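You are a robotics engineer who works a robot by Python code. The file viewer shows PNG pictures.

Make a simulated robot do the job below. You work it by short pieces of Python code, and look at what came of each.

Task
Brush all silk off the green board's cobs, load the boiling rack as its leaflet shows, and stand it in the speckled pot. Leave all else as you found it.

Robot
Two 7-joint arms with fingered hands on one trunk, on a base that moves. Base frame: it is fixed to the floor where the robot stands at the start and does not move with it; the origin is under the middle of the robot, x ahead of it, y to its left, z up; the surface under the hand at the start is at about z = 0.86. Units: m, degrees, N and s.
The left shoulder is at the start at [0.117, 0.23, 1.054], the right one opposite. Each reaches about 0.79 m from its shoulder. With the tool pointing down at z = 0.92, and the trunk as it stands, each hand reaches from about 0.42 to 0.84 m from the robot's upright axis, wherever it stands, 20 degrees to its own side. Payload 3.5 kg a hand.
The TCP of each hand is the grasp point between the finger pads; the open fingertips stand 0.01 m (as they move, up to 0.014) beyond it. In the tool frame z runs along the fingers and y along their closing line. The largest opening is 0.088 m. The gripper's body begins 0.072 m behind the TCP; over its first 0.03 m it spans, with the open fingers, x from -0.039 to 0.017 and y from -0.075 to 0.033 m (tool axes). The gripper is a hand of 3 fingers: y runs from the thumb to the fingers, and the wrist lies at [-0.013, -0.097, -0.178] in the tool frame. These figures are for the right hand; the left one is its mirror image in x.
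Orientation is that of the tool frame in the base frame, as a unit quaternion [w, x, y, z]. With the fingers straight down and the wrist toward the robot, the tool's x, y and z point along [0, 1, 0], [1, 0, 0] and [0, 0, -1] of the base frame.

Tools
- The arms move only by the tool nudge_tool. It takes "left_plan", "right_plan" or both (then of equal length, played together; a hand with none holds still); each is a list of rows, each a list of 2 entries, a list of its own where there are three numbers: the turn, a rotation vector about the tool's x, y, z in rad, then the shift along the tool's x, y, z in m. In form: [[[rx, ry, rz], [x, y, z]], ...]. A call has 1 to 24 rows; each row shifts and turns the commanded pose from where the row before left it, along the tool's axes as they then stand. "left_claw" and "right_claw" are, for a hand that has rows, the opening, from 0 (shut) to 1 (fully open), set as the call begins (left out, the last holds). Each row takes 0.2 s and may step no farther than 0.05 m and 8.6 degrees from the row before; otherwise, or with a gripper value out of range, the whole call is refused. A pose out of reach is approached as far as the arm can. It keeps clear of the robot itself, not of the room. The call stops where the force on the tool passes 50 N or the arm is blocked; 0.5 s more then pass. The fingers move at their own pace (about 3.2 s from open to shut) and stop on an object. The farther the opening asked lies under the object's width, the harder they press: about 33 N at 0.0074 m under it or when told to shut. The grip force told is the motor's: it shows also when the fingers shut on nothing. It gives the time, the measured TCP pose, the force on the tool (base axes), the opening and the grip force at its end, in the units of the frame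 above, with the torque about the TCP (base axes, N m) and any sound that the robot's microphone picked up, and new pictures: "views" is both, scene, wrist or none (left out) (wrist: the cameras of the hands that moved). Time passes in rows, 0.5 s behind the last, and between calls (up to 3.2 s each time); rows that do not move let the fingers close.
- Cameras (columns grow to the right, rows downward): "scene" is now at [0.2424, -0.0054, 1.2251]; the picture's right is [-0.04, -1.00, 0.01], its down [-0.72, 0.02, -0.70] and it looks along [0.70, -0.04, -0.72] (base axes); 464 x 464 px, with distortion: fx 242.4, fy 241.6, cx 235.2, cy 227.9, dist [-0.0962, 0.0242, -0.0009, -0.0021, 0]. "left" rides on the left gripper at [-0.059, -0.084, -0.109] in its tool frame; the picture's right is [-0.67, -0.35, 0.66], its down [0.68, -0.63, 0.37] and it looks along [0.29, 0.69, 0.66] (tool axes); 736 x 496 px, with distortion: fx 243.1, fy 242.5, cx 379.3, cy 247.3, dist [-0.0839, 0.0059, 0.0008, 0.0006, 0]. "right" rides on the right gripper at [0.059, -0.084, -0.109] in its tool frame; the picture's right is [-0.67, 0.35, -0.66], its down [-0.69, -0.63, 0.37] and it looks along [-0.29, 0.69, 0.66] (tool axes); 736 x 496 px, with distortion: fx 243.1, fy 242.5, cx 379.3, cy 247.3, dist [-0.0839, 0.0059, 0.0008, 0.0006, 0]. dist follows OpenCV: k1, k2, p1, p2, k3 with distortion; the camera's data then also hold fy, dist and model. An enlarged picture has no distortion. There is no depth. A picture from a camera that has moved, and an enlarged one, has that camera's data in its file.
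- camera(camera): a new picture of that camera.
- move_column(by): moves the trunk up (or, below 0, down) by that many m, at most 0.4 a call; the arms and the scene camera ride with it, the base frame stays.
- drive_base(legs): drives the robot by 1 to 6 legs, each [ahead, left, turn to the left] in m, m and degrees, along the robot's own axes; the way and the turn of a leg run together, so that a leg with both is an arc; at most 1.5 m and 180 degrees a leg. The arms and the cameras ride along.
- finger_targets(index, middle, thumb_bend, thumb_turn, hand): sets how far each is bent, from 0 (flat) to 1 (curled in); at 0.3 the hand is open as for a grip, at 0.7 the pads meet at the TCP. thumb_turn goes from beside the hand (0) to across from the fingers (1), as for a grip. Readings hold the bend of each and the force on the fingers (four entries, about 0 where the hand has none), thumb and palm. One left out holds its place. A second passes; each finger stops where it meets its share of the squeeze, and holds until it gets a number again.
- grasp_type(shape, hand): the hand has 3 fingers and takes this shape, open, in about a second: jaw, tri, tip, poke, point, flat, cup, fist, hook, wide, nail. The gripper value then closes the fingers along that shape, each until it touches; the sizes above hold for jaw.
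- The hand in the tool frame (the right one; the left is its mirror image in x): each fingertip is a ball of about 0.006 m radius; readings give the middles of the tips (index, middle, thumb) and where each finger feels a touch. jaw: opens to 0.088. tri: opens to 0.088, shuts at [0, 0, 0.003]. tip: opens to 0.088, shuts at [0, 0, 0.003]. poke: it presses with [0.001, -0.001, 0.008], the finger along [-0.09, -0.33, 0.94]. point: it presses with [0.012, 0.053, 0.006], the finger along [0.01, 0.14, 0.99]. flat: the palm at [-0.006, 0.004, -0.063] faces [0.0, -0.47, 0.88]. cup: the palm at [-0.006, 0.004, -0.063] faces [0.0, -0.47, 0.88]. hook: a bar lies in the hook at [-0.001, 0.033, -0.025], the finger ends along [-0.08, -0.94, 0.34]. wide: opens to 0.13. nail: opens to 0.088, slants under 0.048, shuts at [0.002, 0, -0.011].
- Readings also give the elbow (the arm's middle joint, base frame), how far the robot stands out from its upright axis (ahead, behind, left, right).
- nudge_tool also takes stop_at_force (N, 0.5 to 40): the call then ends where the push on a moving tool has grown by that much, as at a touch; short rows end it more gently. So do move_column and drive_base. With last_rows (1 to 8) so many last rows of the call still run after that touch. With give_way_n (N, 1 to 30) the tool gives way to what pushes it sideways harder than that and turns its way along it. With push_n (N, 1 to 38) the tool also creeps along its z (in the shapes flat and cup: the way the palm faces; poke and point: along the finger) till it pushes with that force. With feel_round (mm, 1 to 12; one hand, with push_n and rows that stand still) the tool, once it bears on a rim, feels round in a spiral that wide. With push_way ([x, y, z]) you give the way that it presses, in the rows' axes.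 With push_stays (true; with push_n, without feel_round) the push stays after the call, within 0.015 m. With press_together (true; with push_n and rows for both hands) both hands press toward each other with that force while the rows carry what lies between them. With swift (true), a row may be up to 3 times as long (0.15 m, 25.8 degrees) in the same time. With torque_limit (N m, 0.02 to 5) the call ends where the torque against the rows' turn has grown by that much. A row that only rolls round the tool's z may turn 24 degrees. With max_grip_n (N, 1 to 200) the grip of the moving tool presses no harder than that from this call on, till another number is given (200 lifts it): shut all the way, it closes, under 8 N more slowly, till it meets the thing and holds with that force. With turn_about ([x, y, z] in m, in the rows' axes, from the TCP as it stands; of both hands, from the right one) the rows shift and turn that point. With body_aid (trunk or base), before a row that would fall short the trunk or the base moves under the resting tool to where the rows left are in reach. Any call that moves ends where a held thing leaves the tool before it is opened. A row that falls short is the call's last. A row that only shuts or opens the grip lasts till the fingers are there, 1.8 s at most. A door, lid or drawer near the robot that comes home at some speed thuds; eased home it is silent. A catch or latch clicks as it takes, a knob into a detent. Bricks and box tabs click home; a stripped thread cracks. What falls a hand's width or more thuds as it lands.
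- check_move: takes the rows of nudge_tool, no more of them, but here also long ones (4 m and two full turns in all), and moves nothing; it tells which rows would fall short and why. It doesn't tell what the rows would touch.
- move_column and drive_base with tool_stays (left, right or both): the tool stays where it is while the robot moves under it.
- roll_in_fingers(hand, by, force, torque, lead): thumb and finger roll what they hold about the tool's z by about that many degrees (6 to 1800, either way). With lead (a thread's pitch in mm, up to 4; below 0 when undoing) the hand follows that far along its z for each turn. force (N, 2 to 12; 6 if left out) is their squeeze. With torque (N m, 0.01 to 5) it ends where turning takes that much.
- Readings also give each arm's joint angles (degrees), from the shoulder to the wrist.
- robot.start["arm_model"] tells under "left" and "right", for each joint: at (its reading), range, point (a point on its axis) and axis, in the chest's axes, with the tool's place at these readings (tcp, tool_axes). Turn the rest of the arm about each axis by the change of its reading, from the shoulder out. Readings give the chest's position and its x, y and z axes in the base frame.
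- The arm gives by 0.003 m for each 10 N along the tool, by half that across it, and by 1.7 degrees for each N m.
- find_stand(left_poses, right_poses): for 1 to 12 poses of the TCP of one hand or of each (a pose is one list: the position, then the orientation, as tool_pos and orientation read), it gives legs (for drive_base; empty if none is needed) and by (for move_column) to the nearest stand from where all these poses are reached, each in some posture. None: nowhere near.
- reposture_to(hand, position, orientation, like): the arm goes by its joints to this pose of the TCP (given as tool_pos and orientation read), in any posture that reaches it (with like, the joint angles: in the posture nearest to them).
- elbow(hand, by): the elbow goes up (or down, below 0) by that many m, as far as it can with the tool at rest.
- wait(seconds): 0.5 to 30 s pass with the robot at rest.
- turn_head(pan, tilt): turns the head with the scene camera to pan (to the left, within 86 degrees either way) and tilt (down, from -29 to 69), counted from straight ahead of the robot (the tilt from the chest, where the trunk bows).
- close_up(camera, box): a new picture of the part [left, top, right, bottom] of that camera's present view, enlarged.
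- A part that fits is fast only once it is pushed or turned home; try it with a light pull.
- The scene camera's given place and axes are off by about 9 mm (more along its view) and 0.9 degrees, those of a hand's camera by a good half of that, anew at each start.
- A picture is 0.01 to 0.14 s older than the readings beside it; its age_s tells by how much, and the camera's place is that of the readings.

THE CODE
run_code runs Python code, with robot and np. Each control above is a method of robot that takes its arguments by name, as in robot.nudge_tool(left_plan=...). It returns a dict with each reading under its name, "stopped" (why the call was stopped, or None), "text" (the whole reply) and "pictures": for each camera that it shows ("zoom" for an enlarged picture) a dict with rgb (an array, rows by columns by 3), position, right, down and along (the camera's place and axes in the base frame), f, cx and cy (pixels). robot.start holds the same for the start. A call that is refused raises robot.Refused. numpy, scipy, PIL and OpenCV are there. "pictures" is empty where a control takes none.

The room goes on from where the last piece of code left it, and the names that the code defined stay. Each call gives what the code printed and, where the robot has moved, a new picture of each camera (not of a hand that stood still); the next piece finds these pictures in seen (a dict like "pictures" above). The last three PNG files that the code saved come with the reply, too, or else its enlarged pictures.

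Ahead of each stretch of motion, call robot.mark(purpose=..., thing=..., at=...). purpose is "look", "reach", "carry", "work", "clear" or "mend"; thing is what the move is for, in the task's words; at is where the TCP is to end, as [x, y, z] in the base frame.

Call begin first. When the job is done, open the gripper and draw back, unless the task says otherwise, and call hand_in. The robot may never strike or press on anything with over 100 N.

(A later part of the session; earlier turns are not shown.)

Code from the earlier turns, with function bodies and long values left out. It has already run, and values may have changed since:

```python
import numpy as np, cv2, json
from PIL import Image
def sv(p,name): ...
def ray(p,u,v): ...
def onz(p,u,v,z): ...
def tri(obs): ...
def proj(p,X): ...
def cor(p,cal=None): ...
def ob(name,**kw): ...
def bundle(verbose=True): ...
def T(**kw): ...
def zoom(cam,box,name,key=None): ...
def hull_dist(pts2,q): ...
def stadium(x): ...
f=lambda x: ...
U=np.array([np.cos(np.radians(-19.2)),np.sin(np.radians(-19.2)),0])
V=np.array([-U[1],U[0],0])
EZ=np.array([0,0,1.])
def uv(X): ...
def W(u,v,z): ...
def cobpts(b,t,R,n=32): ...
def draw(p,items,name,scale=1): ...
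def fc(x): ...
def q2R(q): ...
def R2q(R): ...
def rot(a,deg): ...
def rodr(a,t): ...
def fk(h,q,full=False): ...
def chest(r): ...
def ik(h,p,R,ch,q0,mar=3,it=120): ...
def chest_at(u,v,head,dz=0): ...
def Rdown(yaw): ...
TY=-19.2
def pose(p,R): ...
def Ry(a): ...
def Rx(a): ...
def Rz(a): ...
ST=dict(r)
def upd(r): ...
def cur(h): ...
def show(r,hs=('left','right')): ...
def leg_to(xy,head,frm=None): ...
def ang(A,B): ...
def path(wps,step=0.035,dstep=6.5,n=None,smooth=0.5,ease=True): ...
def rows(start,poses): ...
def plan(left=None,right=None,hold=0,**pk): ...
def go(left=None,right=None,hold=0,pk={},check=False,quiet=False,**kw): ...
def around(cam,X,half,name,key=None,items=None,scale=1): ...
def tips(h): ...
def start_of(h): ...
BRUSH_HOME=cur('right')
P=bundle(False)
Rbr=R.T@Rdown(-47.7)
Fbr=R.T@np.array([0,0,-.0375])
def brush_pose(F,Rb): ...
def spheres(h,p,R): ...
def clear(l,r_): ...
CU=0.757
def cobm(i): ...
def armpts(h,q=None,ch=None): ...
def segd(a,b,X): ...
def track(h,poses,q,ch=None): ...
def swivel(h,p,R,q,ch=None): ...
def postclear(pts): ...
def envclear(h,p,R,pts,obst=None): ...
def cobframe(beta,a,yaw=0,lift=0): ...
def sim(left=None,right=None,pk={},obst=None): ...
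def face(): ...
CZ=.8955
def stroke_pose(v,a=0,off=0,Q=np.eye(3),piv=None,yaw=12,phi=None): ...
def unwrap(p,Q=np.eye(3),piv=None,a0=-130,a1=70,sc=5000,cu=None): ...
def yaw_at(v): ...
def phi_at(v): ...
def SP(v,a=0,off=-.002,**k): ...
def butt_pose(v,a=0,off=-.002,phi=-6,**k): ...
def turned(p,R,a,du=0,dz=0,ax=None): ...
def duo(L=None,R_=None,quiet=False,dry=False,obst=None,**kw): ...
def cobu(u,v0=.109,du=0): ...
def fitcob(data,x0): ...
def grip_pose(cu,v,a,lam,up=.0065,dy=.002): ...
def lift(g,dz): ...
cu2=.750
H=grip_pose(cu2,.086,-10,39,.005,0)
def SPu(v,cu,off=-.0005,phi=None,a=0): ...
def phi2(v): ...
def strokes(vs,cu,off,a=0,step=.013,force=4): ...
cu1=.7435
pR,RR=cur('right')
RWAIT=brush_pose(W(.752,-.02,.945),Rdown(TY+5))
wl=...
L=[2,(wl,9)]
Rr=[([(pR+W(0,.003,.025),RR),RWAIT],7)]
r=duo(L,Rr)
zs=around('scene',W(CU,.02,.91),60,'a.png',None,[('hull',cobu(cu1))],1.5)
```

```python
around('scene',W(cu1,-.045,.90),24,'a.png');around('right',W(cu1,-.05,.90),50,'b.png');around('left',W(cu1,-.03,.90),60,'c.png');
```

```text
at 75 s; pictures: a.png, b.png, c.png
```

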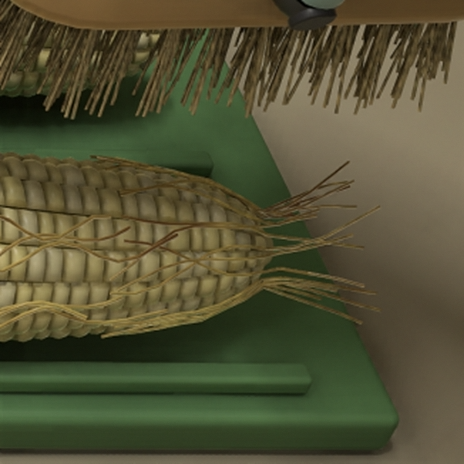

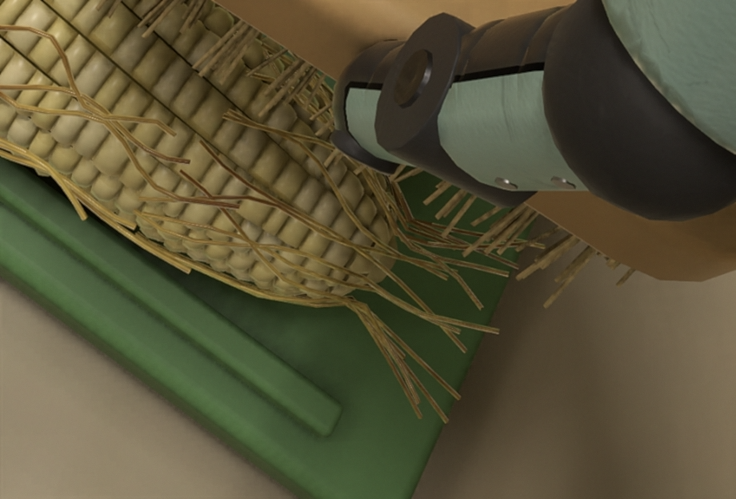

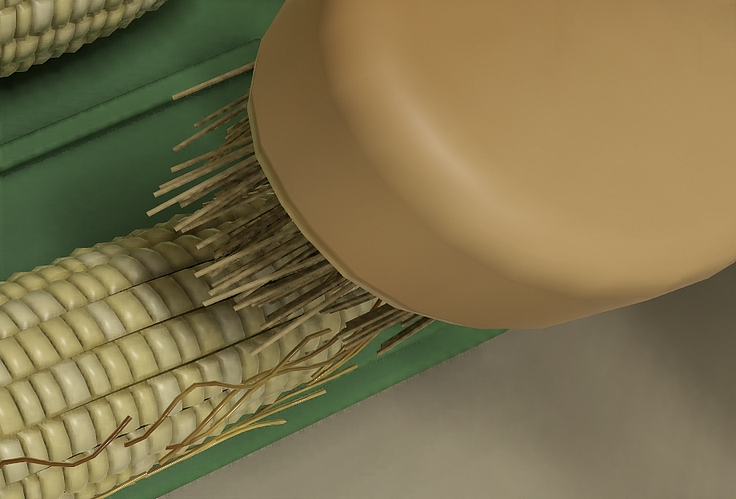

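```python
cu1=.7445
def BPs(v,cu,off,a=0):
    p,R=SPu(v,cu,off,a=a);return brush_pose(p+R@Fbr,rot(V,a)@rot(U,phi2(v))@Rdown(TY+.8*yaw_at(v)))
for a in(30,36):
    duo(None,[([BPs(-.012,cu1,.012,a),BPs(-.012,cu1,0,a)],9),([BPs(-.05,cu1,0,a)],4)],dry=True)
p,R=BPs(-.012,cu1,0,36);print(uv(p+np.array(ST['right_fingertips'])@R.T),uv(p+R@[0,.045,-.04]))
```

```text
right 13 rows; clear cm [12, 12, 11, 10, 10, 9, 8, 7, 7, 7, 6, 6, 6] post 0.563 end q [  89.   82.  -60.   87.  -97.   91. -159.]
apart [69, 63, 56, 51, 47, 45, 44, 42, 40, 49, 69, 83, 90] every row is in reach max row 0.017 4.7
right 13 rows; clear cm [12, 12, 11, 10, 9, 8, 7, 7, 6, 6, 6, 5, 5] post 0.563 end q [  92.   79.  -63.   79.  -97.   98. -163.]
apart [68, 61, 54, 49, 46, 46, 48, 47, 45, 54, 73, 87, 94] every row is in reach max row 0.017 5.6
[[ 0.7941 -0.012   0.9259]
 [ 0.792  -0.0239  0.9218]
 [ 0.7551 -0.0196  0.9543]] [ 0.8368 -0.0259  0.945 ]
at 75 s; pictures: scene
```

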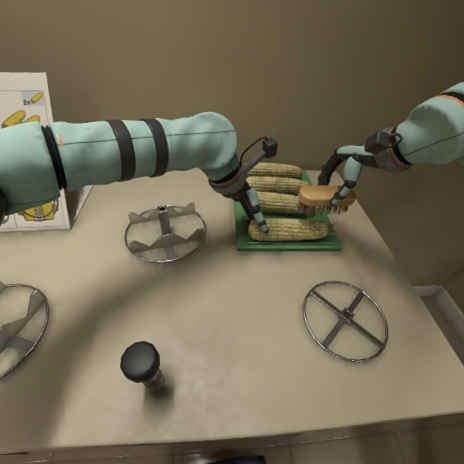

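```python
robot.mark(purpose='work',thing='brush silk off the cob tip',at=BPs(-.05,cu1,0,35)[0].tolist())
r=duo(None,[([BPs(-.008,cu1,.012,35),BPs(-.008,cu1,-.001,35)],10)])
r=strokes([-.05,-.005,-.045,-.005],cu1,-.002,a=35,force=3.5)
around('scene',W(cu1,-.045,.90),34,'a.png');around('right',W(cu1,-.05,.90),50,'b.png');around('left',W(cu1,-.03,.90),70,'c.png');
```

```text
right err mm [1.1675 0.163  1.3107] deg 0.73
t 77.4 stopped None base [0.2036, 0.0976, -11.8] chest [0.2637, 0.0835, 1.0371]
  right pos [0.7317, -0.264, 0.9429] uv [ 0.7778 -0.0087  0.9429] F [-0.2, -0.7, 0.2] T [0.04, -0.02, -0.01] gap 0.0303 grip 33.3 ff [22.0, 10.5, 0.0, 0.0, 32.1, 0.0] q [99.1, 71.5, -67.0, 78.7, -103.5, 103.0, -165.1]
  > left_touch: [[-0.0042, 0.0186, 0.0041], [0.0087, 0.0198, 0.0034], [0.0012, -0.0214, 0.0027]]
  > right_touch: [[0.0002, 0.0203, 0.0028], [-0.0134, 0.019, 0.0031], [-0.0028, -0.0241, 0.0024]]
  > right joints allow a turn about the tool's z of: [80.0, 0.0]
  > stops so far: 1
16 rows
t 81.1 stopped None base [0.2037, 0.0976, -11.8] chest [0.2636, 0.0833, 1.0371]
  left pos [0.7336, -0.1635, 0.8996] uv [0.7466 0.0869 0.8996] F [-0.7, 0.8, 3.2] T [-0.06, 0.04, -0.08] gap 0.0294 grip 28.3 ff [14.5, 9.6, 0.1, 0.1, 27.8, 0.0] q [119.8, 23.8, -92.6, 62.5, 137.4, -65.0, 85.5]
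  right pos [0.7304, -0.2621, 0.9416] uv [ 0.776  -0.0073  0.9416] F [3.4, -3.0, 3.8] T [0.0, 0.0, 0.01] gap 0.0303 grip 32.7 ff [22.5, 12.2, 0.1, 0.1, 33.6, 0.0] q [98.4, 71.6, -66.4, 79.4, -103.1, 102.3, -164.6]
  > left_touch: [[-0.0032, 0.0185, 0.004], [0.0111, 0.0194, 0.0031], [0.0015, -0.0212, 0.0031]]
  > right_touch: [[-0.0002, 0.02, 0.0031], [-0.0134, 0.0202, 0.0027], [-0.0053, -0.0241, 0.0023]]
  > right joints allow a turn about the tool's z of: [80.0, -10.0]
  > stops so far: 1
[ 0.7545 -0.0062  0.9109]
at 81 s; pictures: scene, right, a.png, b.png, c.png
```

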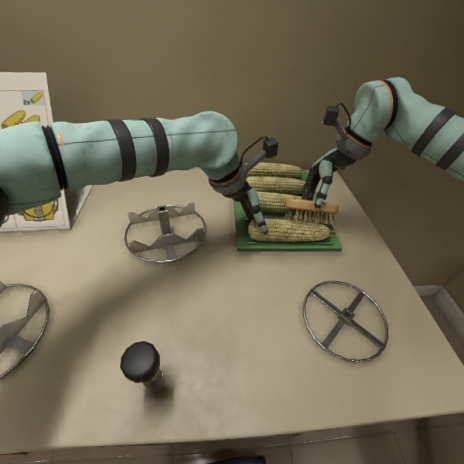

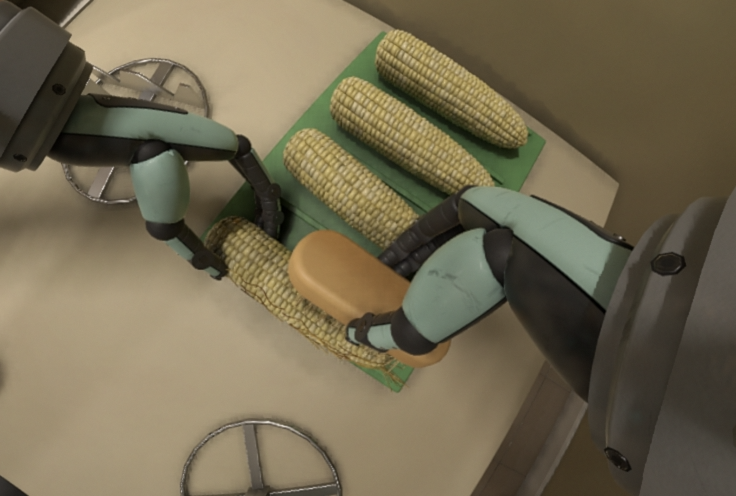

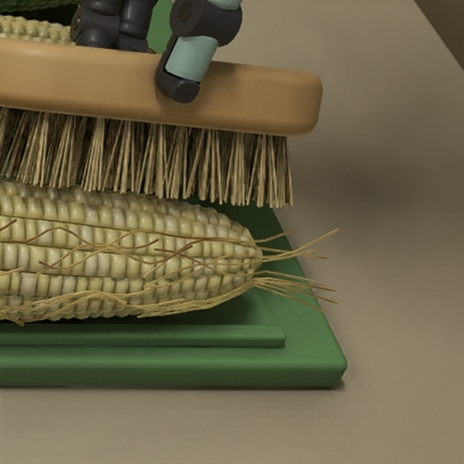

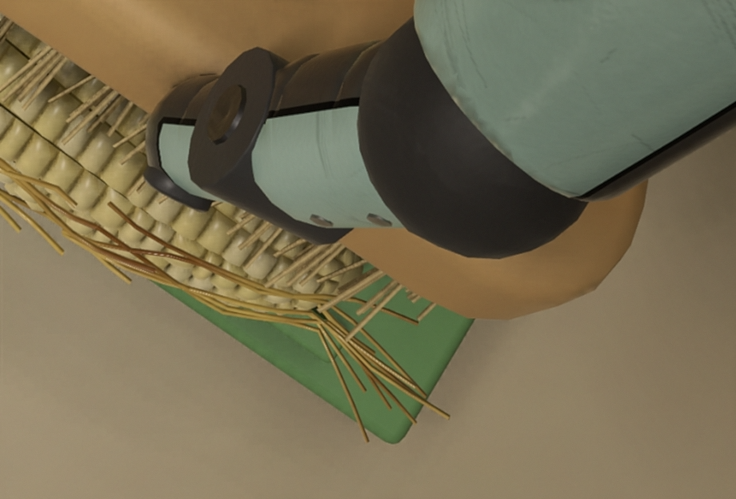

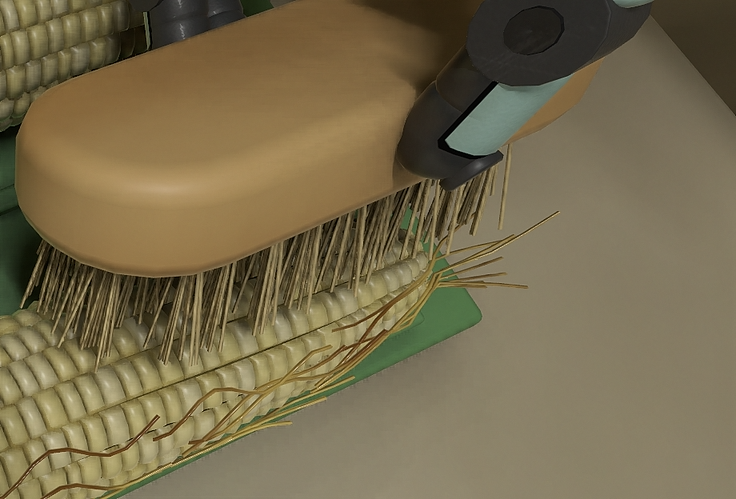

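```python
cu1=.744
pL,RL=cur('left');pR,RR=cur('right')
G=grip_pose(cu1,.082,-27,24,.006,.001)
rel=[(pL+W(.004,.001,.009),RL)]
sw=[(W(cu1+.014,.09,.930),rot(V,20)@rot(U,-30)@Rdown(TY)),(W(cu1-.008,.088,.928),rot(V,-20)@rot(U,-25)@Rdown(TY)),(G[0]+rot(V,-27)@W(0,.002,.015),G[1]),G]
L=[2,(rel,3,dict(ease=False)),(sw,15,dict(step=.008))];Rr=[([(pR+rot(V,25)@EZ*.02,RR),RWAIT],10)]
ps=duo(L,Rr,dry=True)
t=track('left',ps['left'],ST['left_joint angles']);m=envclear('left',*G,t[-1][2]);print(m)
if m>.02:
    robot.mark(purpose='reach',thing='cob, new grip further round',at=G[0].tolist())
    r=duo(L,Rr,left_claw=0.64);print(uv(tips('left')))
    zl=around('left',W(CU,.04,.90),130,'b.png',None,[('hull',cobu(cu1))]);around('right',W(CU,.07,.90),70,'a.png');
```

```text
left 20 rows; clear cm [2, 2, 2, 3, 3, 3, 4, 5, 6, 6, 7, 7, 7, 7, 6, 5, 4, 3, 3, 3] post 0.086 end q [ 132.   24. -112.  102.   42.  -65.  163.]
right 20 rows; clear cm [7, 8, 9, 10, 10, 11, 12, 12, 13, 13, 13, 13, 13, 13, 13, 13, 13, 13, 13, 13] post 0.562 end q [  89.   91.  -55.  114. -114.   73. -142.]
apart [40, 44, 42, 41, 43, 46, 47, 47, 44, 38, 35, 37, 44, 55, 69, 82, 93, 97, 99, 100] every row is in reach max row 0.01 6.4
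0.03403923548458487
left err mm [ 0.5479 -1.2649 -0.9   ] deg 0.41
right err mm [ 0.4063  1.7952 -3.    ] deg 0.33
t 85.4 stopped None base [0.2036, 0.0976, -11.8] chest [0.2631, 0.0833, 1.0374]
  left pos [0.7284, -0.1679, 0.9004] uv [0.7431 0.081  0.9004] F [-0.1, 0.3, 0.1] T [-0.01, 0.02, 0.02] gap 0.0554 grip 0.2 ff [0.0, 0.1, 0.0, 0.0, 0.1, 0.1] q [123.7, 27.2, -102.8, 102.8, 43.4, -70.4, 154.5]
  right pos [0.704, -0.2644, 0.9795] uv [ 0.7518 -0.0182  0.9795] F [-0.2, 0.6, -0.2] T [0.03, 0.02, -0.02] gap 0.0303 grip 33.1 ff [21.7, 10.8, 0.0, 0.1, 32.6, 0.0] q [89.3, 91.5, -54.7, 114.5, -114.1, 72.7, -141.3]
  > right_touch: [[0.0002, 0.0198, 0.0028], [-0.013, 0.0202, 0.0026], [-0.0041, -0.0242, 0.0018]]
  > left joints allow a turn about the tool's z of: [200.0, -60.0]
  > right joints allow a turn about the tool's z of: [320.0, -20.0]
  > stops so far: 1
[[0.7738 0.0759 0.9145]
 [0.7767 0.0876 0.9097]
 [0.7119 0.0802 0.8824]]
at 85 s; pictures: scene, right, left, b.png, a.png
```

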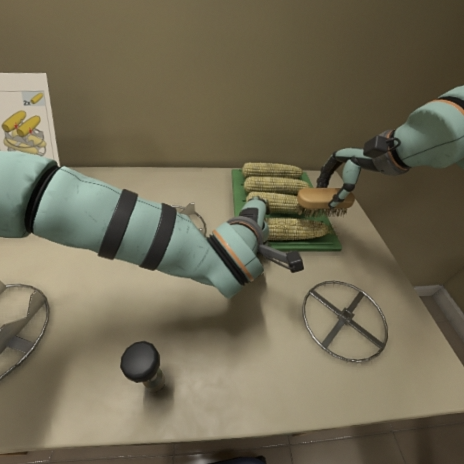

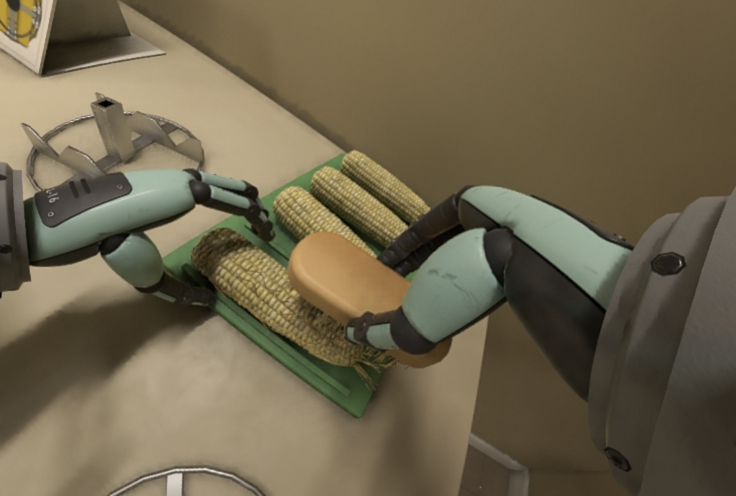

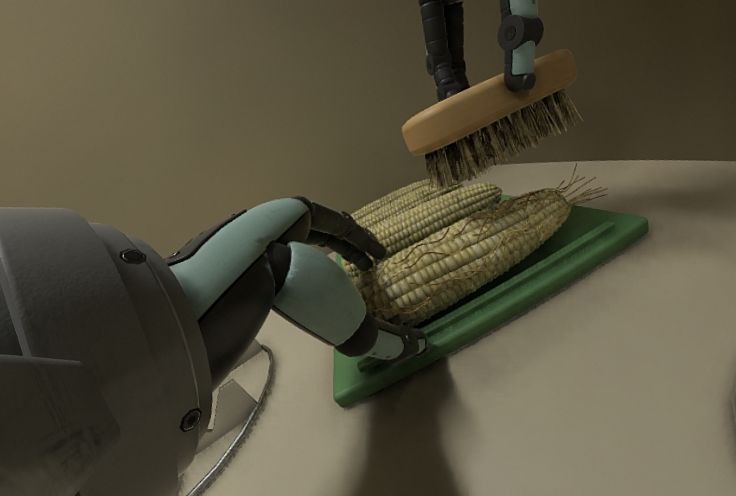

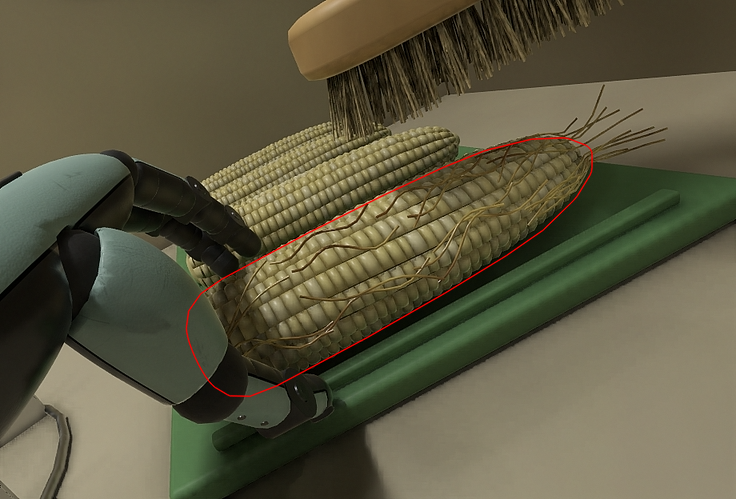

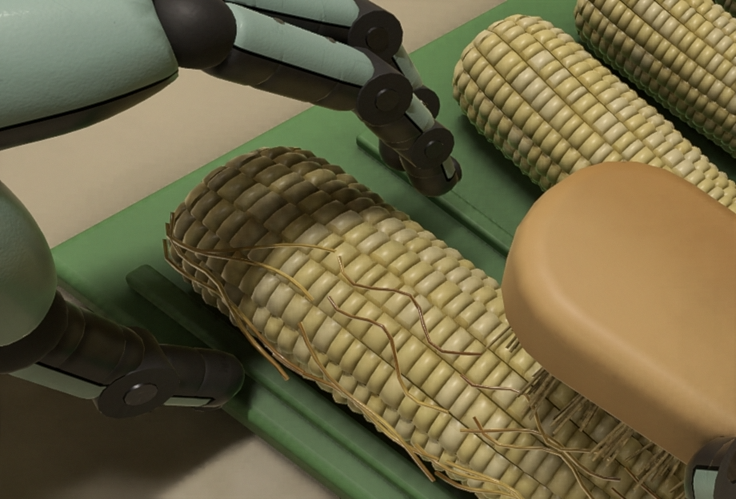

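```python
zs=around('scene',W(CU,.02,.91),60,'a.png',None,[('hull',cobu(.750))],1.5)
Image.fromarray(np.r_[unwrap(zl,cu=.749),unwrap(zs,cu=.750)]).save('c.png')
draw(zl,[('hull',cobu(.749))],'b.png')
```

```text
at 85 s; pictures: a.png, c.png, b.png
```

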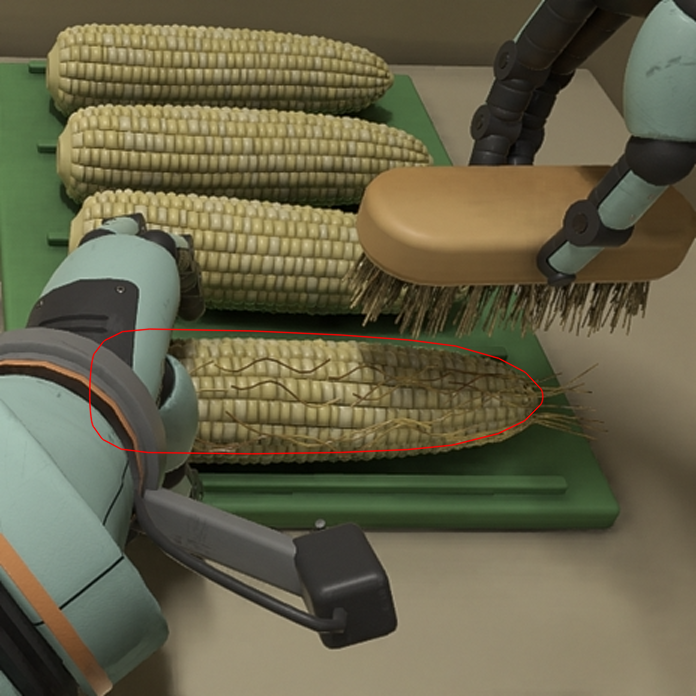

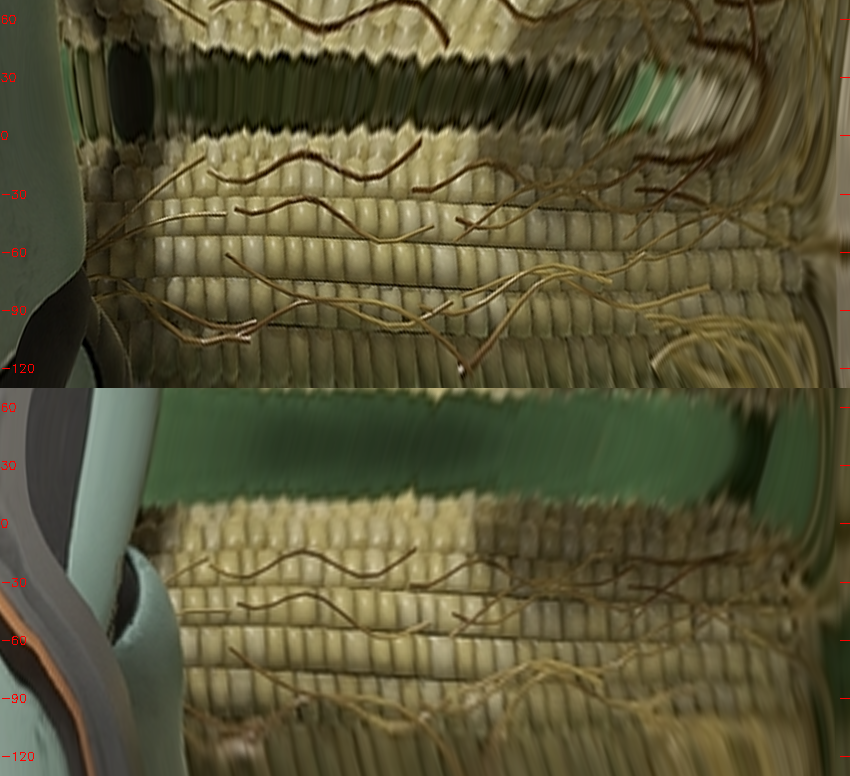

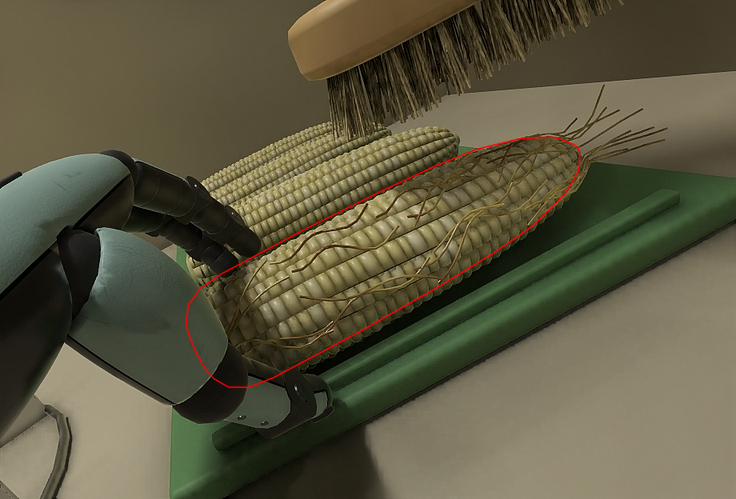

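```python
cu1=.7462;cu2=.752
H=grip_pose(cu2,.089,22,44,.0055,0)
L=[([grip_pose(cu1,.089,-27,25,.006,0)],2,dict(ease=False)),3,([lift(grip_pose(cu1+.001,.089,-20,26,.006,0),.004),lift(grip_pose(cu2,.089,16,42,.0055,0),.004),H],10)]
B0=BPs(.03,cu2+.003,0.0005,-3)
Rr=[8,([lift(BPs(.0,cu2,0,-3),.036)],5),([lift(B0,.012),B0],9),1]
duo(L,Rr,dry=True);print([round(clear(H,BPs(v,cu2+.003,0,-3)),3) for v in(.04,.05,.06)])
robot.mark(purpose='work',thing='turn the cob and set the brush on it',at=H[0].tolist())
r=duo(L,Rr,left_claw=0.0);print(uv(face()))
around('left',W(CU,.06,.91),100,'b.png');around('right',W(CU,.08,.92),80,'a.png');around('scene',W(CU,.04,.96),75,'c.png');
```

```text
left 23 rows; clear cm [3, 3, 3, 3, 3, 3, 4, 4, 5, 5, 4, 4, 3, 3, 2, 2, 2, 2, 2, 2, 2, 2, 2] post 0.065 end q [119.  32. -98.  78. 120. -38.  91.]
right 23 rows; clear cm [12, 12, 12, 12, 12, 12, 12, 12, 13, 13, 13, 13, 14, 13, 13, 13, 12, 12, 11, 11, 10, 10, 10] post 0.501 end q [  92.   82.  -59.  117. -128.   77. -136.]
apart [99, 101, 101, 101, 101, 94, 81, 70, 62, 55, 53, 57, 64, 68, 65, 58, 52, 46, 40, 36, 34, 33, 33] every row is in reach max row 0.007 6.7
[np.float64(0.027), np.float64(0.019), np.float64(0.013)]
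left err mm [-0.6859  0.4358  0.9005] deg 0.48
right err mm [-1.8888  0.3586  0.2533] deg 0.65
t 90.3 stopped None base [0.2036, 0.0976, -11.8] chest [0.2616, 0.0837, 1.0386]
  left pos [0.7407, -0.1635, 0.9015] uv [0.7533 0.0892 0.9015] F [-0.2, -1.9, 2.2] T [0.12, -0.06, 0.0] gap 0.029 grip 28.3 ff [13.4, 11.2, 0.1, 0.1, 26.5, 0.0] q [116.2, 32.5, -92.2, 78.9, 114.1, -41.9, 95.2]
  right pos [0.7191, -0.2155, 0.9554] uv [0.75   0.033  0.9554] F [-0.1, 0.2, 0.1] T [0.07, 0.04, 0.02] gap 0.0303 grip 33.2 ff [21.9, 10.4, 0.0, 0.0, 32.6, 0.0] q [92.6, 82.0, -59.1, 117.4, -128.2, 78.0, -135.1]
  > left_touch: [[-0.0034, 0.0181, 0.0038], [0.0098, 0.0186, 0.0008], [0.0015, -0.0213, 0.0037]]
  > right_touch: [[0.0003, 0.0198, 0.0031], [-0.0125, 0.0202, 0.0029], [-0.0038, -0.0246, 0.0022]]
  > left joints allow a turn about the tool's z of: [100.0, -60.0]
  > right joints allow a turn about the tool's z of: [340.0, -30.0]
  > stops so far: 1
[0.7517 0.0298 0.9181]
at 90 s; pictures: scene, right, left, b.png, a.png, c.png
```

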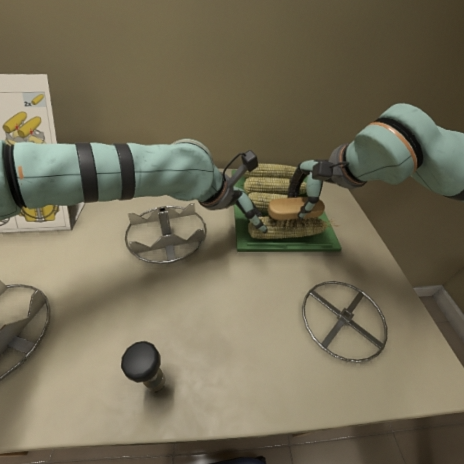

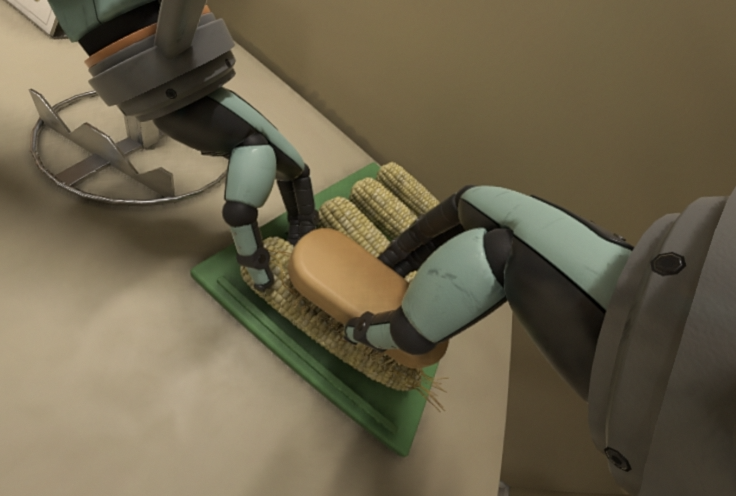

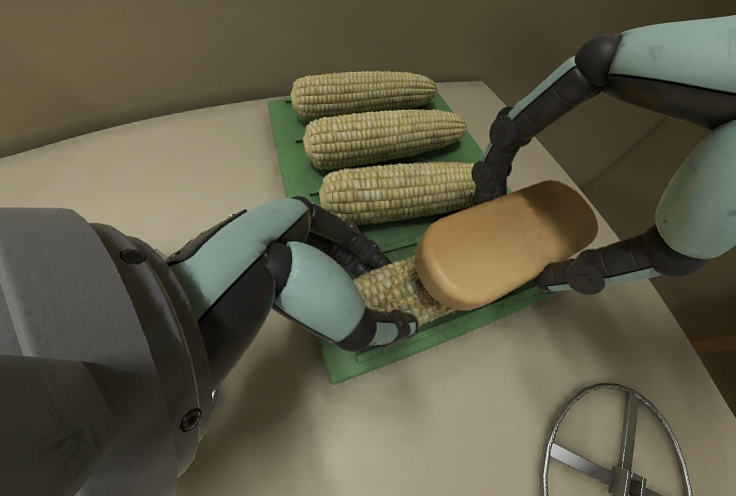

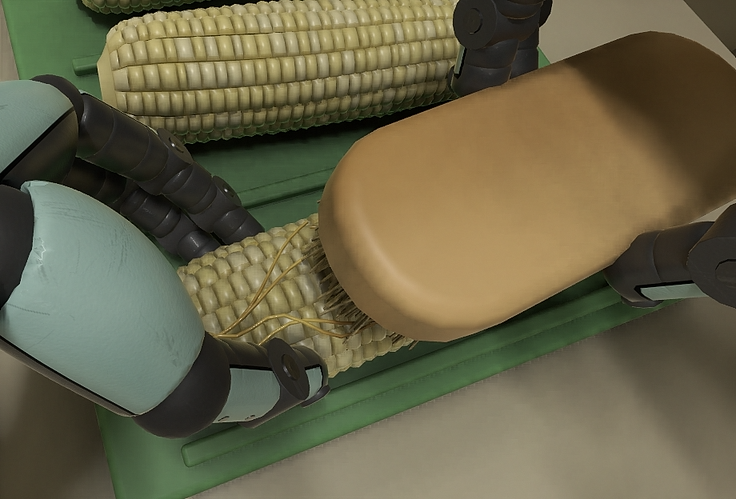

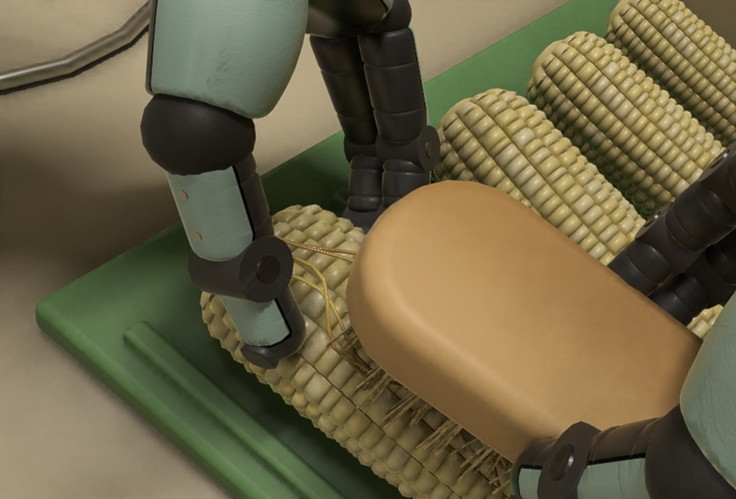

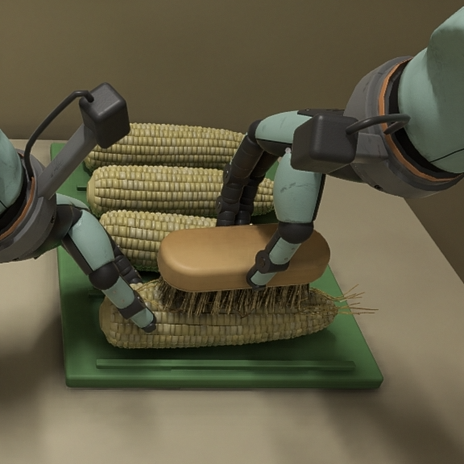

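```python
def yaw_at(v): return 0.0
r=strokes([.057,.03,.057,.03,.057,0.0],cu2+.004,-.0012,a=-3)
around('left',W(CU,.06,.91),100,'a.png');around('right',W(CU,.08,.92),70,'b.png')
if not r['stopped']:
    r=strokes([-.05,-.005,-.045,-.005],cu2+.003,-.002,a=-3)
around('scene',W(CU,.0,.91),55,'c.png');
```

```text
20 rows
t 94.7 stopped None base [0.2036, 0.0976, -11.8] chest [0.2611, 0.084, 1.0386]
  left pos [0.7402, -0.1645, 0.9019] uv [0.7531 0.0881 0.9019] F [0.3, -0.2, 1.0] T [0.1, -0.04, 0.0] gap 0.0284 grip 28.2 ff [14.3, 8.6, 0.1, 0.1, 25.4, 0.0] q [116.1, 32.5, -92.2, 78.9, 114.1, -41.9, 95.2]
  right pos [0.7118, -0.2462, 0.9528] uv [0.7532 0.0016 0.9528] F [0.0, 0.8, 3.5] T [0.06, 0.04, 0.01] gap 0.0304 grip 33.4 ff [20.7, 11.4, 0.1, 0.1, 32.5, 0.0] q [87.0, 88.5, -56.3, 119.4, -127.2, 71.9, -127.4]
  > left_touch: [[-0.0032, 0.017, 0.004], [0.0089, 0.0194, 0.0025], [0.0009, -0.0222, 0.0024]]
  > right_touch: [[0.0002, 0.0205, 0.0032], [-0.0123, 0.0197, 0.0033], [-0.0057, -0.0241, 0.0024]]
  > right joints allow a turn about the tool's z of: [340.0, -30.0]
  > stops so far: 1
[0.7554 0.0015 0.9154]
16 rows
t 98.4 stopped None base [0.2036, 0.0976, -11.8] chest [0.2601, 0.0837, 1.0377]
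  left pos [0.7404, -0.1642, 0.9023] uv [0.7532 0.0884 0.9023] F [1.5, 1.2, 3.1] T [0.12, -0.07, 0.06] gap 0.0269 grip 28.3 ff [16.1, 9.9, 0.1, 0.1, 27.5, 0.0] q [116.1, 32.5, -92.3, 78.9, 114.0, -41.9, 95.3]
  right pos [0.7081, -0.2551, 0.9535] uv [ 0.7526 -0.008   0.9535] F [-0.4, -1.9, 5.9] T [0.03, 0.03, 0.02] gap 0.0305 grip 32.7 ff [21.2, 11.8, 0.0, 0.1, 33.2, 0.0] q [83.7, 89.8, -53.4, 119.3, -125.6, 70.7, -127.5]
  > left_touch: [[-0.0023, 0.0182, 0.0044], [0.0096, 0.019, 0.0023], [0.0014, -0.0213, 0.0029]]
  > right_touch: [[0.001, 0.0196, 0.0032], [-0.0137, 0.019, 0.0036], [-0.005, -0.0248, 0.0019]]
  > right joints allow a turn about the tool's z of: [340.0, -30.0]
  > stops so far: 1
[ 0.7545 -0.0075  0.9161]
at 98 s; pictures: scene, right, a.png, b.png, c.png
```

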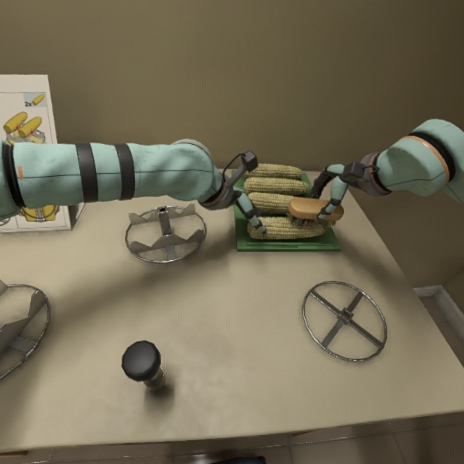

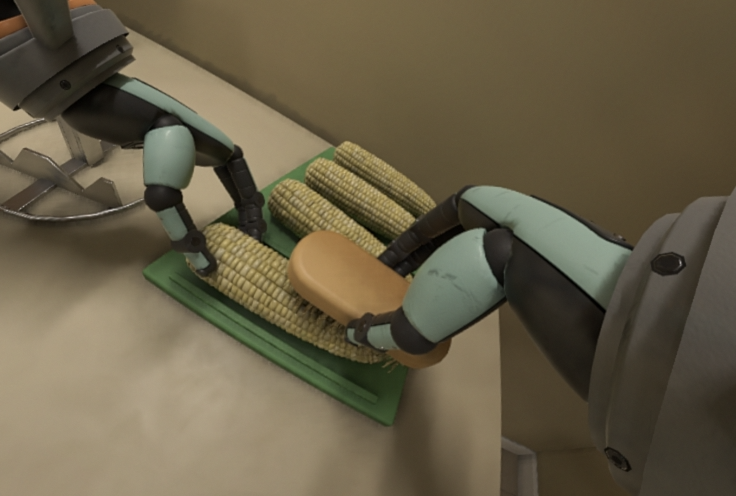

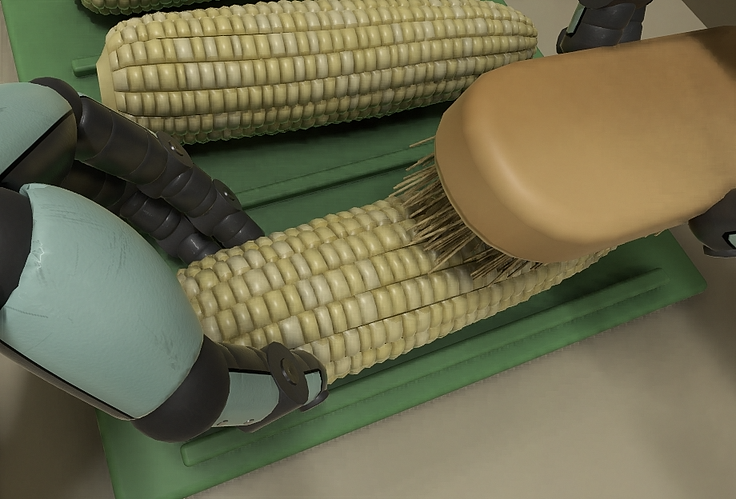

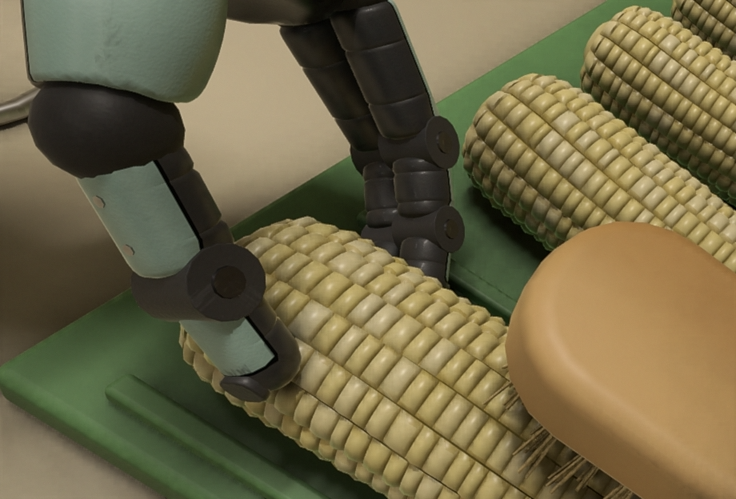

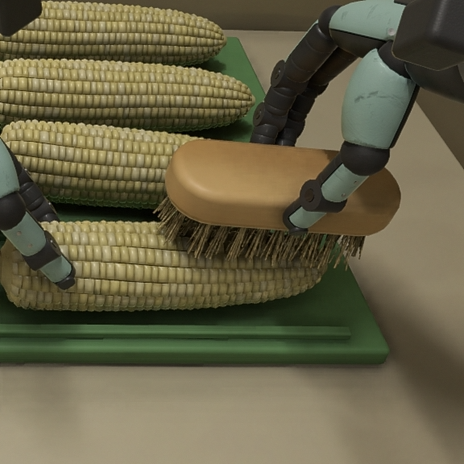

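```python
pL,RL=cur('left');pR,RR=cur('right');cu2=.751
G=grip_pose(cu2,.061,0,15,.002,0)
RW2=brush_pose(W(.77,-.075,.965),Rdown(TY))
L=[4,([(pL+W(.002,0,.003),RL),G],9)];Rr=[([(pR+W(0,-.005,.025),RR),RW2],7)]
duo(L,Rr,dry=True)
robot.mark(purpose='reach',thing='clean cob, near its middle',at=G[0].tolist())
r=duo(L,Rr,left_claw=0.64);print(uv(tips('left')))
around('left',W(CU,.03,.90),140,'b.png',None,[('hull',cobu(cu2,.111))]);around('right',W(CU,.03,.90),110,'a.png');around('scene',W(CU,.03,.91),60,'c.png',None,[('hull',cobu(cu2,.111))],1.5);
```

```text
left 13 rows; clear cm [2, 2, 2, 2, 3, 3, 3, 4, 4, 4, 4, 4, 4] post 0.05 end q [ 132.   18. -106.   77.   97.  -53.  109.]
right 13 rows; clear cm [11, 12, 13, 14, 14, 15, 15, 15, 15, 15, 15, 15, 15] post 0.545 end q [  87.   95.  -52.  107. -111.   74. -148.]
apart [65, 72, 85, 100, 108, 107, 99, 87, 78, 71, 68, 67, 67] every row is in reach max row 0.019 5.3
left err mm [-0.2875  0.0719 -1.1   ] deg 0.10
right err mm [ 0.3952  1.5555 -4.1   ] deg 0.48
t 101.4 stopped None base [0.2036, 0.0976, -11.8] chest [0.2616, 0.0829, 1.0361]
  left pos [0.729, -0.1893, 0.8964] uv [0.7507 0.061  0.8964] F [-0.8, -0.3, -0.3] T [0.05, 0.02, 0.01] gap 0.0564 grip 0.0 ff [0.1, 0.1, 0.0, 0.1, 0.2, 0.0] q [134.0, 18.7, -106.7, 78.6, 97.4, -52.4, 110.7]
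  right pos [0.7029, -0.3225, 0.9984] uv [ 0.7699 -0.0734  0.9984] F [-0.3, 0.0, -0.1] T [0.03, -0.01, 0.02] gap 0.0304 grip 32.7 ff [21.3, 11.2, 0.1, 0.0, 32.3, 0.0] q [86.3, 95.6, -50.9, 107.9, -110.1, 74.2, -147.8]
  > right_touch: [[0.0008, 0.0193, 0.0031], [-0.0136, 0.0191, 0.0027], [-0.0044, -0.0245, 0.0018]]
  > left joints allow a turn about the tool's z of: [110.0, -20.0]
  > right joints allow a turn about the tool's z of: [160.0, -20.0]
  > stops so far: 1
[[0.7847 0.0553 0.8948]
 [0.7845 0.0686 0.891 ]
 [0.7152 0.0609 0.8945]]
at 101 s; pictures: scene, right, left, b.png, a.png, c.png
```

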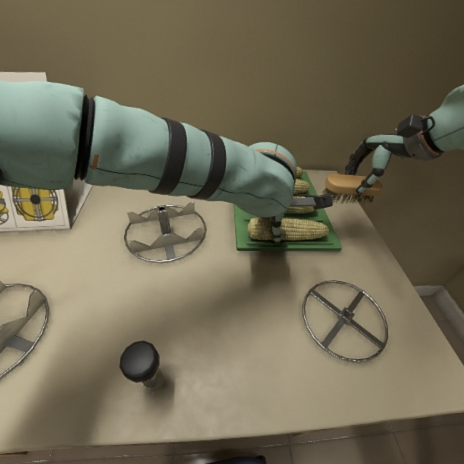

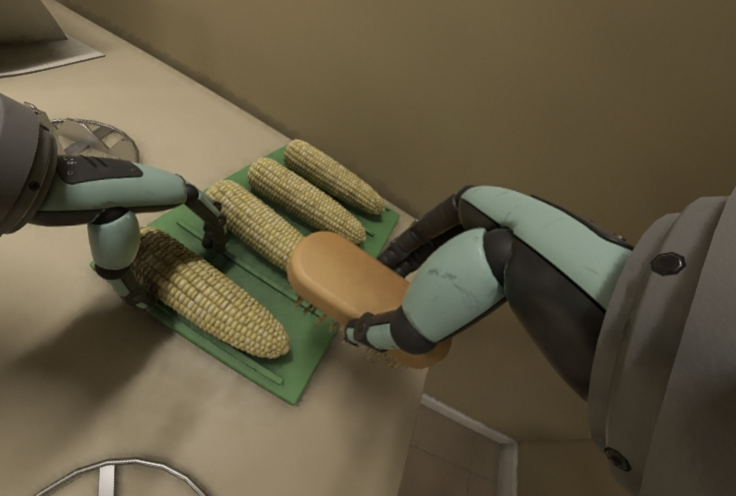

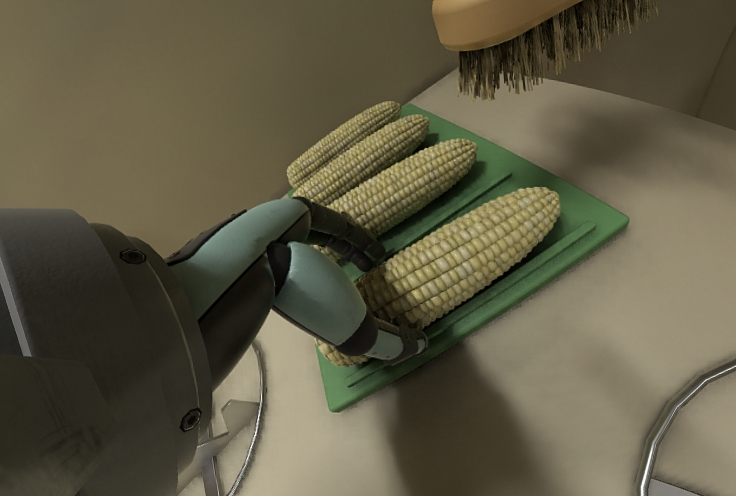

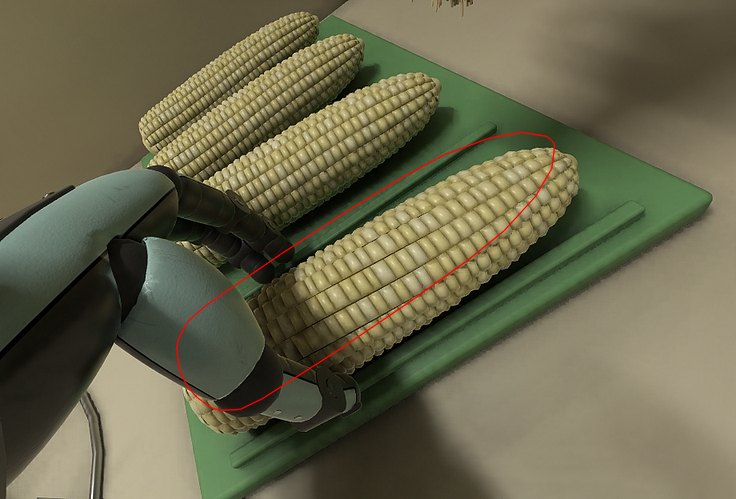

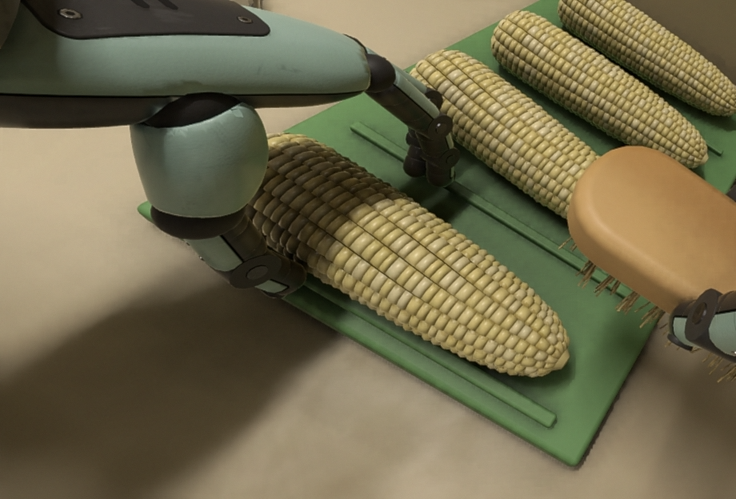

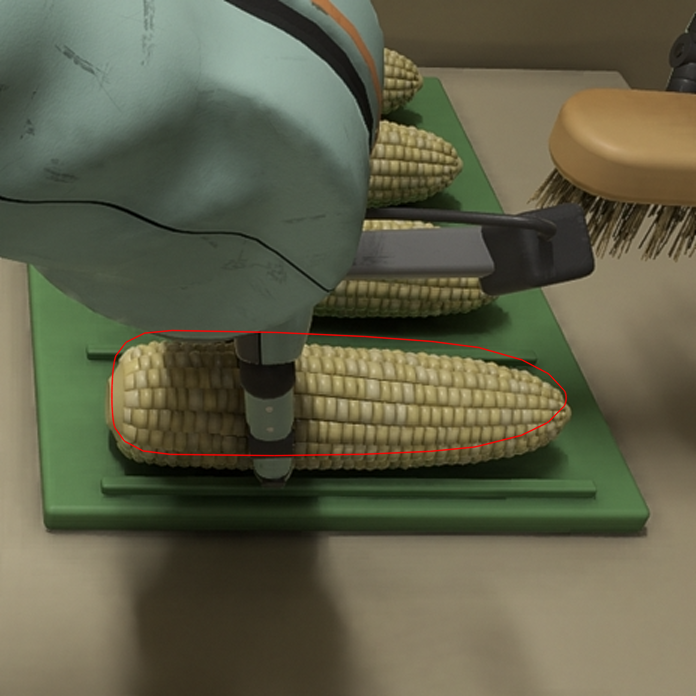

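```python
r=duo([([grip_pose(.7445,.061,0,15,.003,0)],2,dict(ease=False)),3],left_claw=0.0,max_grip_n=30)
for n in('stud','bV1','bV3','bV4','bNLc','bFLc','bseam'):print(n,P[n])
d=P['bV3']-P['bV1'];RY=np.degrees(np.arctan2(d[1],d[0]))-90;d=P['bV4']-P['bV3'];print(RY,np.degrees(np.arctan2(d[1],d[0])),(P['bV1']+P['bV4'])/2)
RC=np.array([.6812,.309,0]);RY=-35.3
def slot(yaw,side,z,along=.032,lam=15,a=0):
    Q=rot(EZ,yaw);return RC+Q@np.array([side*.036,along,z]),Q@rot([0,1,0],a)@rot([1,0,0],-lam)@Rdown(0)
pL,RL=cur('left');pR,RR=cur('right');hp,hR=BRUSH_HOME
wl=[(pL+W(0,.01,.07),RL),(W(.69,.27,1.01),rot(EZ,-8)@RL),slot(RY,1,1.0)]
wr=[brush_pose(W(.85,.09,.965),Rdown(-32)),(hp+[-.008,-.004,.065],hR),(hp+[-.002,0,.012],hR)]
L=[(wl,18)];Rr=[5,(wr,17)]
duo(L,Rr,dry=True);
go(left=wl+[slot(RY,1,.905),slot(RY,-1,1.06),slot(RY,-1,.905)],check=True,pk=dict(n=24));
```

```text
left err mm [ 0.3509 -1.2657 -1.2   ] deg 0.31
t 102.8 stopped None base [0.2036, 0.0976, -11.8] chest [0.2615, 0.0831, 1.0362]
  left pos [0.7235, -0.1885, 0.8973] uv [0.7452 0.0599 0.8973] F [-0.4, 0.3, 1.4] T [-0.01, 0.05, -0.02] gap 0.0348 grip 30.0 ff [15.4, 8.5, 0.0, 0.0, 24.5, 0.1] q [134.7, 19.1, -106.6, 80.2, 97.2, -52.6, 111.9]
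  > left_mean force: [0.01, -0.13, 0.15]
  > left_touch: [[-0.0043, 0.0199, 0.0042], [0.0097, 0.0215, 0.0022], [0.0, -0.0222, 0.0026]]
  > right_mean force: [0.12, 0.02, -0.58]
  > right_touch: [[-0.0008, 0.0186, 0.0027], [-0.0126, 0.0186, 0.0028], [-0.0039, -0.0246, 0.0024]]
  > left joints allow a turn about the tool's z of: [110.0, -20.0]
  > stops so far: 1
stud [0.6809 0.3087 1.0197]
bV1 [0.6285 0.2955 0.871 ]
bV3 [0.6767 0.3636 0.8717]
bV4 [0.7352 0.3223 0.8715]
bNLc [0.6    0.3154 0.8952]
bFLc [0.6483 0.3832 0.8961]
bseam [0.6341 0.2407 0.8656]
-35.302116908159725 -35.2521641930915 [0.6818 0.3089 0.8713]
left 22 rows; clear cm [6, 8, 11, 12, 13, 11, 10, 10, 10, 11, 11, 8, 6, 4, 2, 1, 2, 2, 2, 2, 2, 2] post 0.057 end q [ 132.  114. -102.  116.  138.  -68.   25.]
right 22 rows; clear cm [14, 14, 14, 14, 14, 14, 14, 14, 15, 15, 15, 15, 14, 14, 13, 13, 12, 11, 10, 8, 6, 6] post 0.35 end q [ 112.   11.  -67.   18. -147.   78. -124.]
apart [55, 40, 42, 73, 109, 136, 156, 173, 191, 211, 225, 236, 249, 265, 282, 296, 303, 302, 295, 292, 290, 290] every row is in reach max row 0.036 2.5
24 rows: every row is in reach
left fingertips at the last pose, as now bent (base frame): [[0.686, 0.339, 0.904], [0.695, 0.351, 0.9], [0.649, 0.371, 0.904]]
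at 103 s; pictures: scene, left
```

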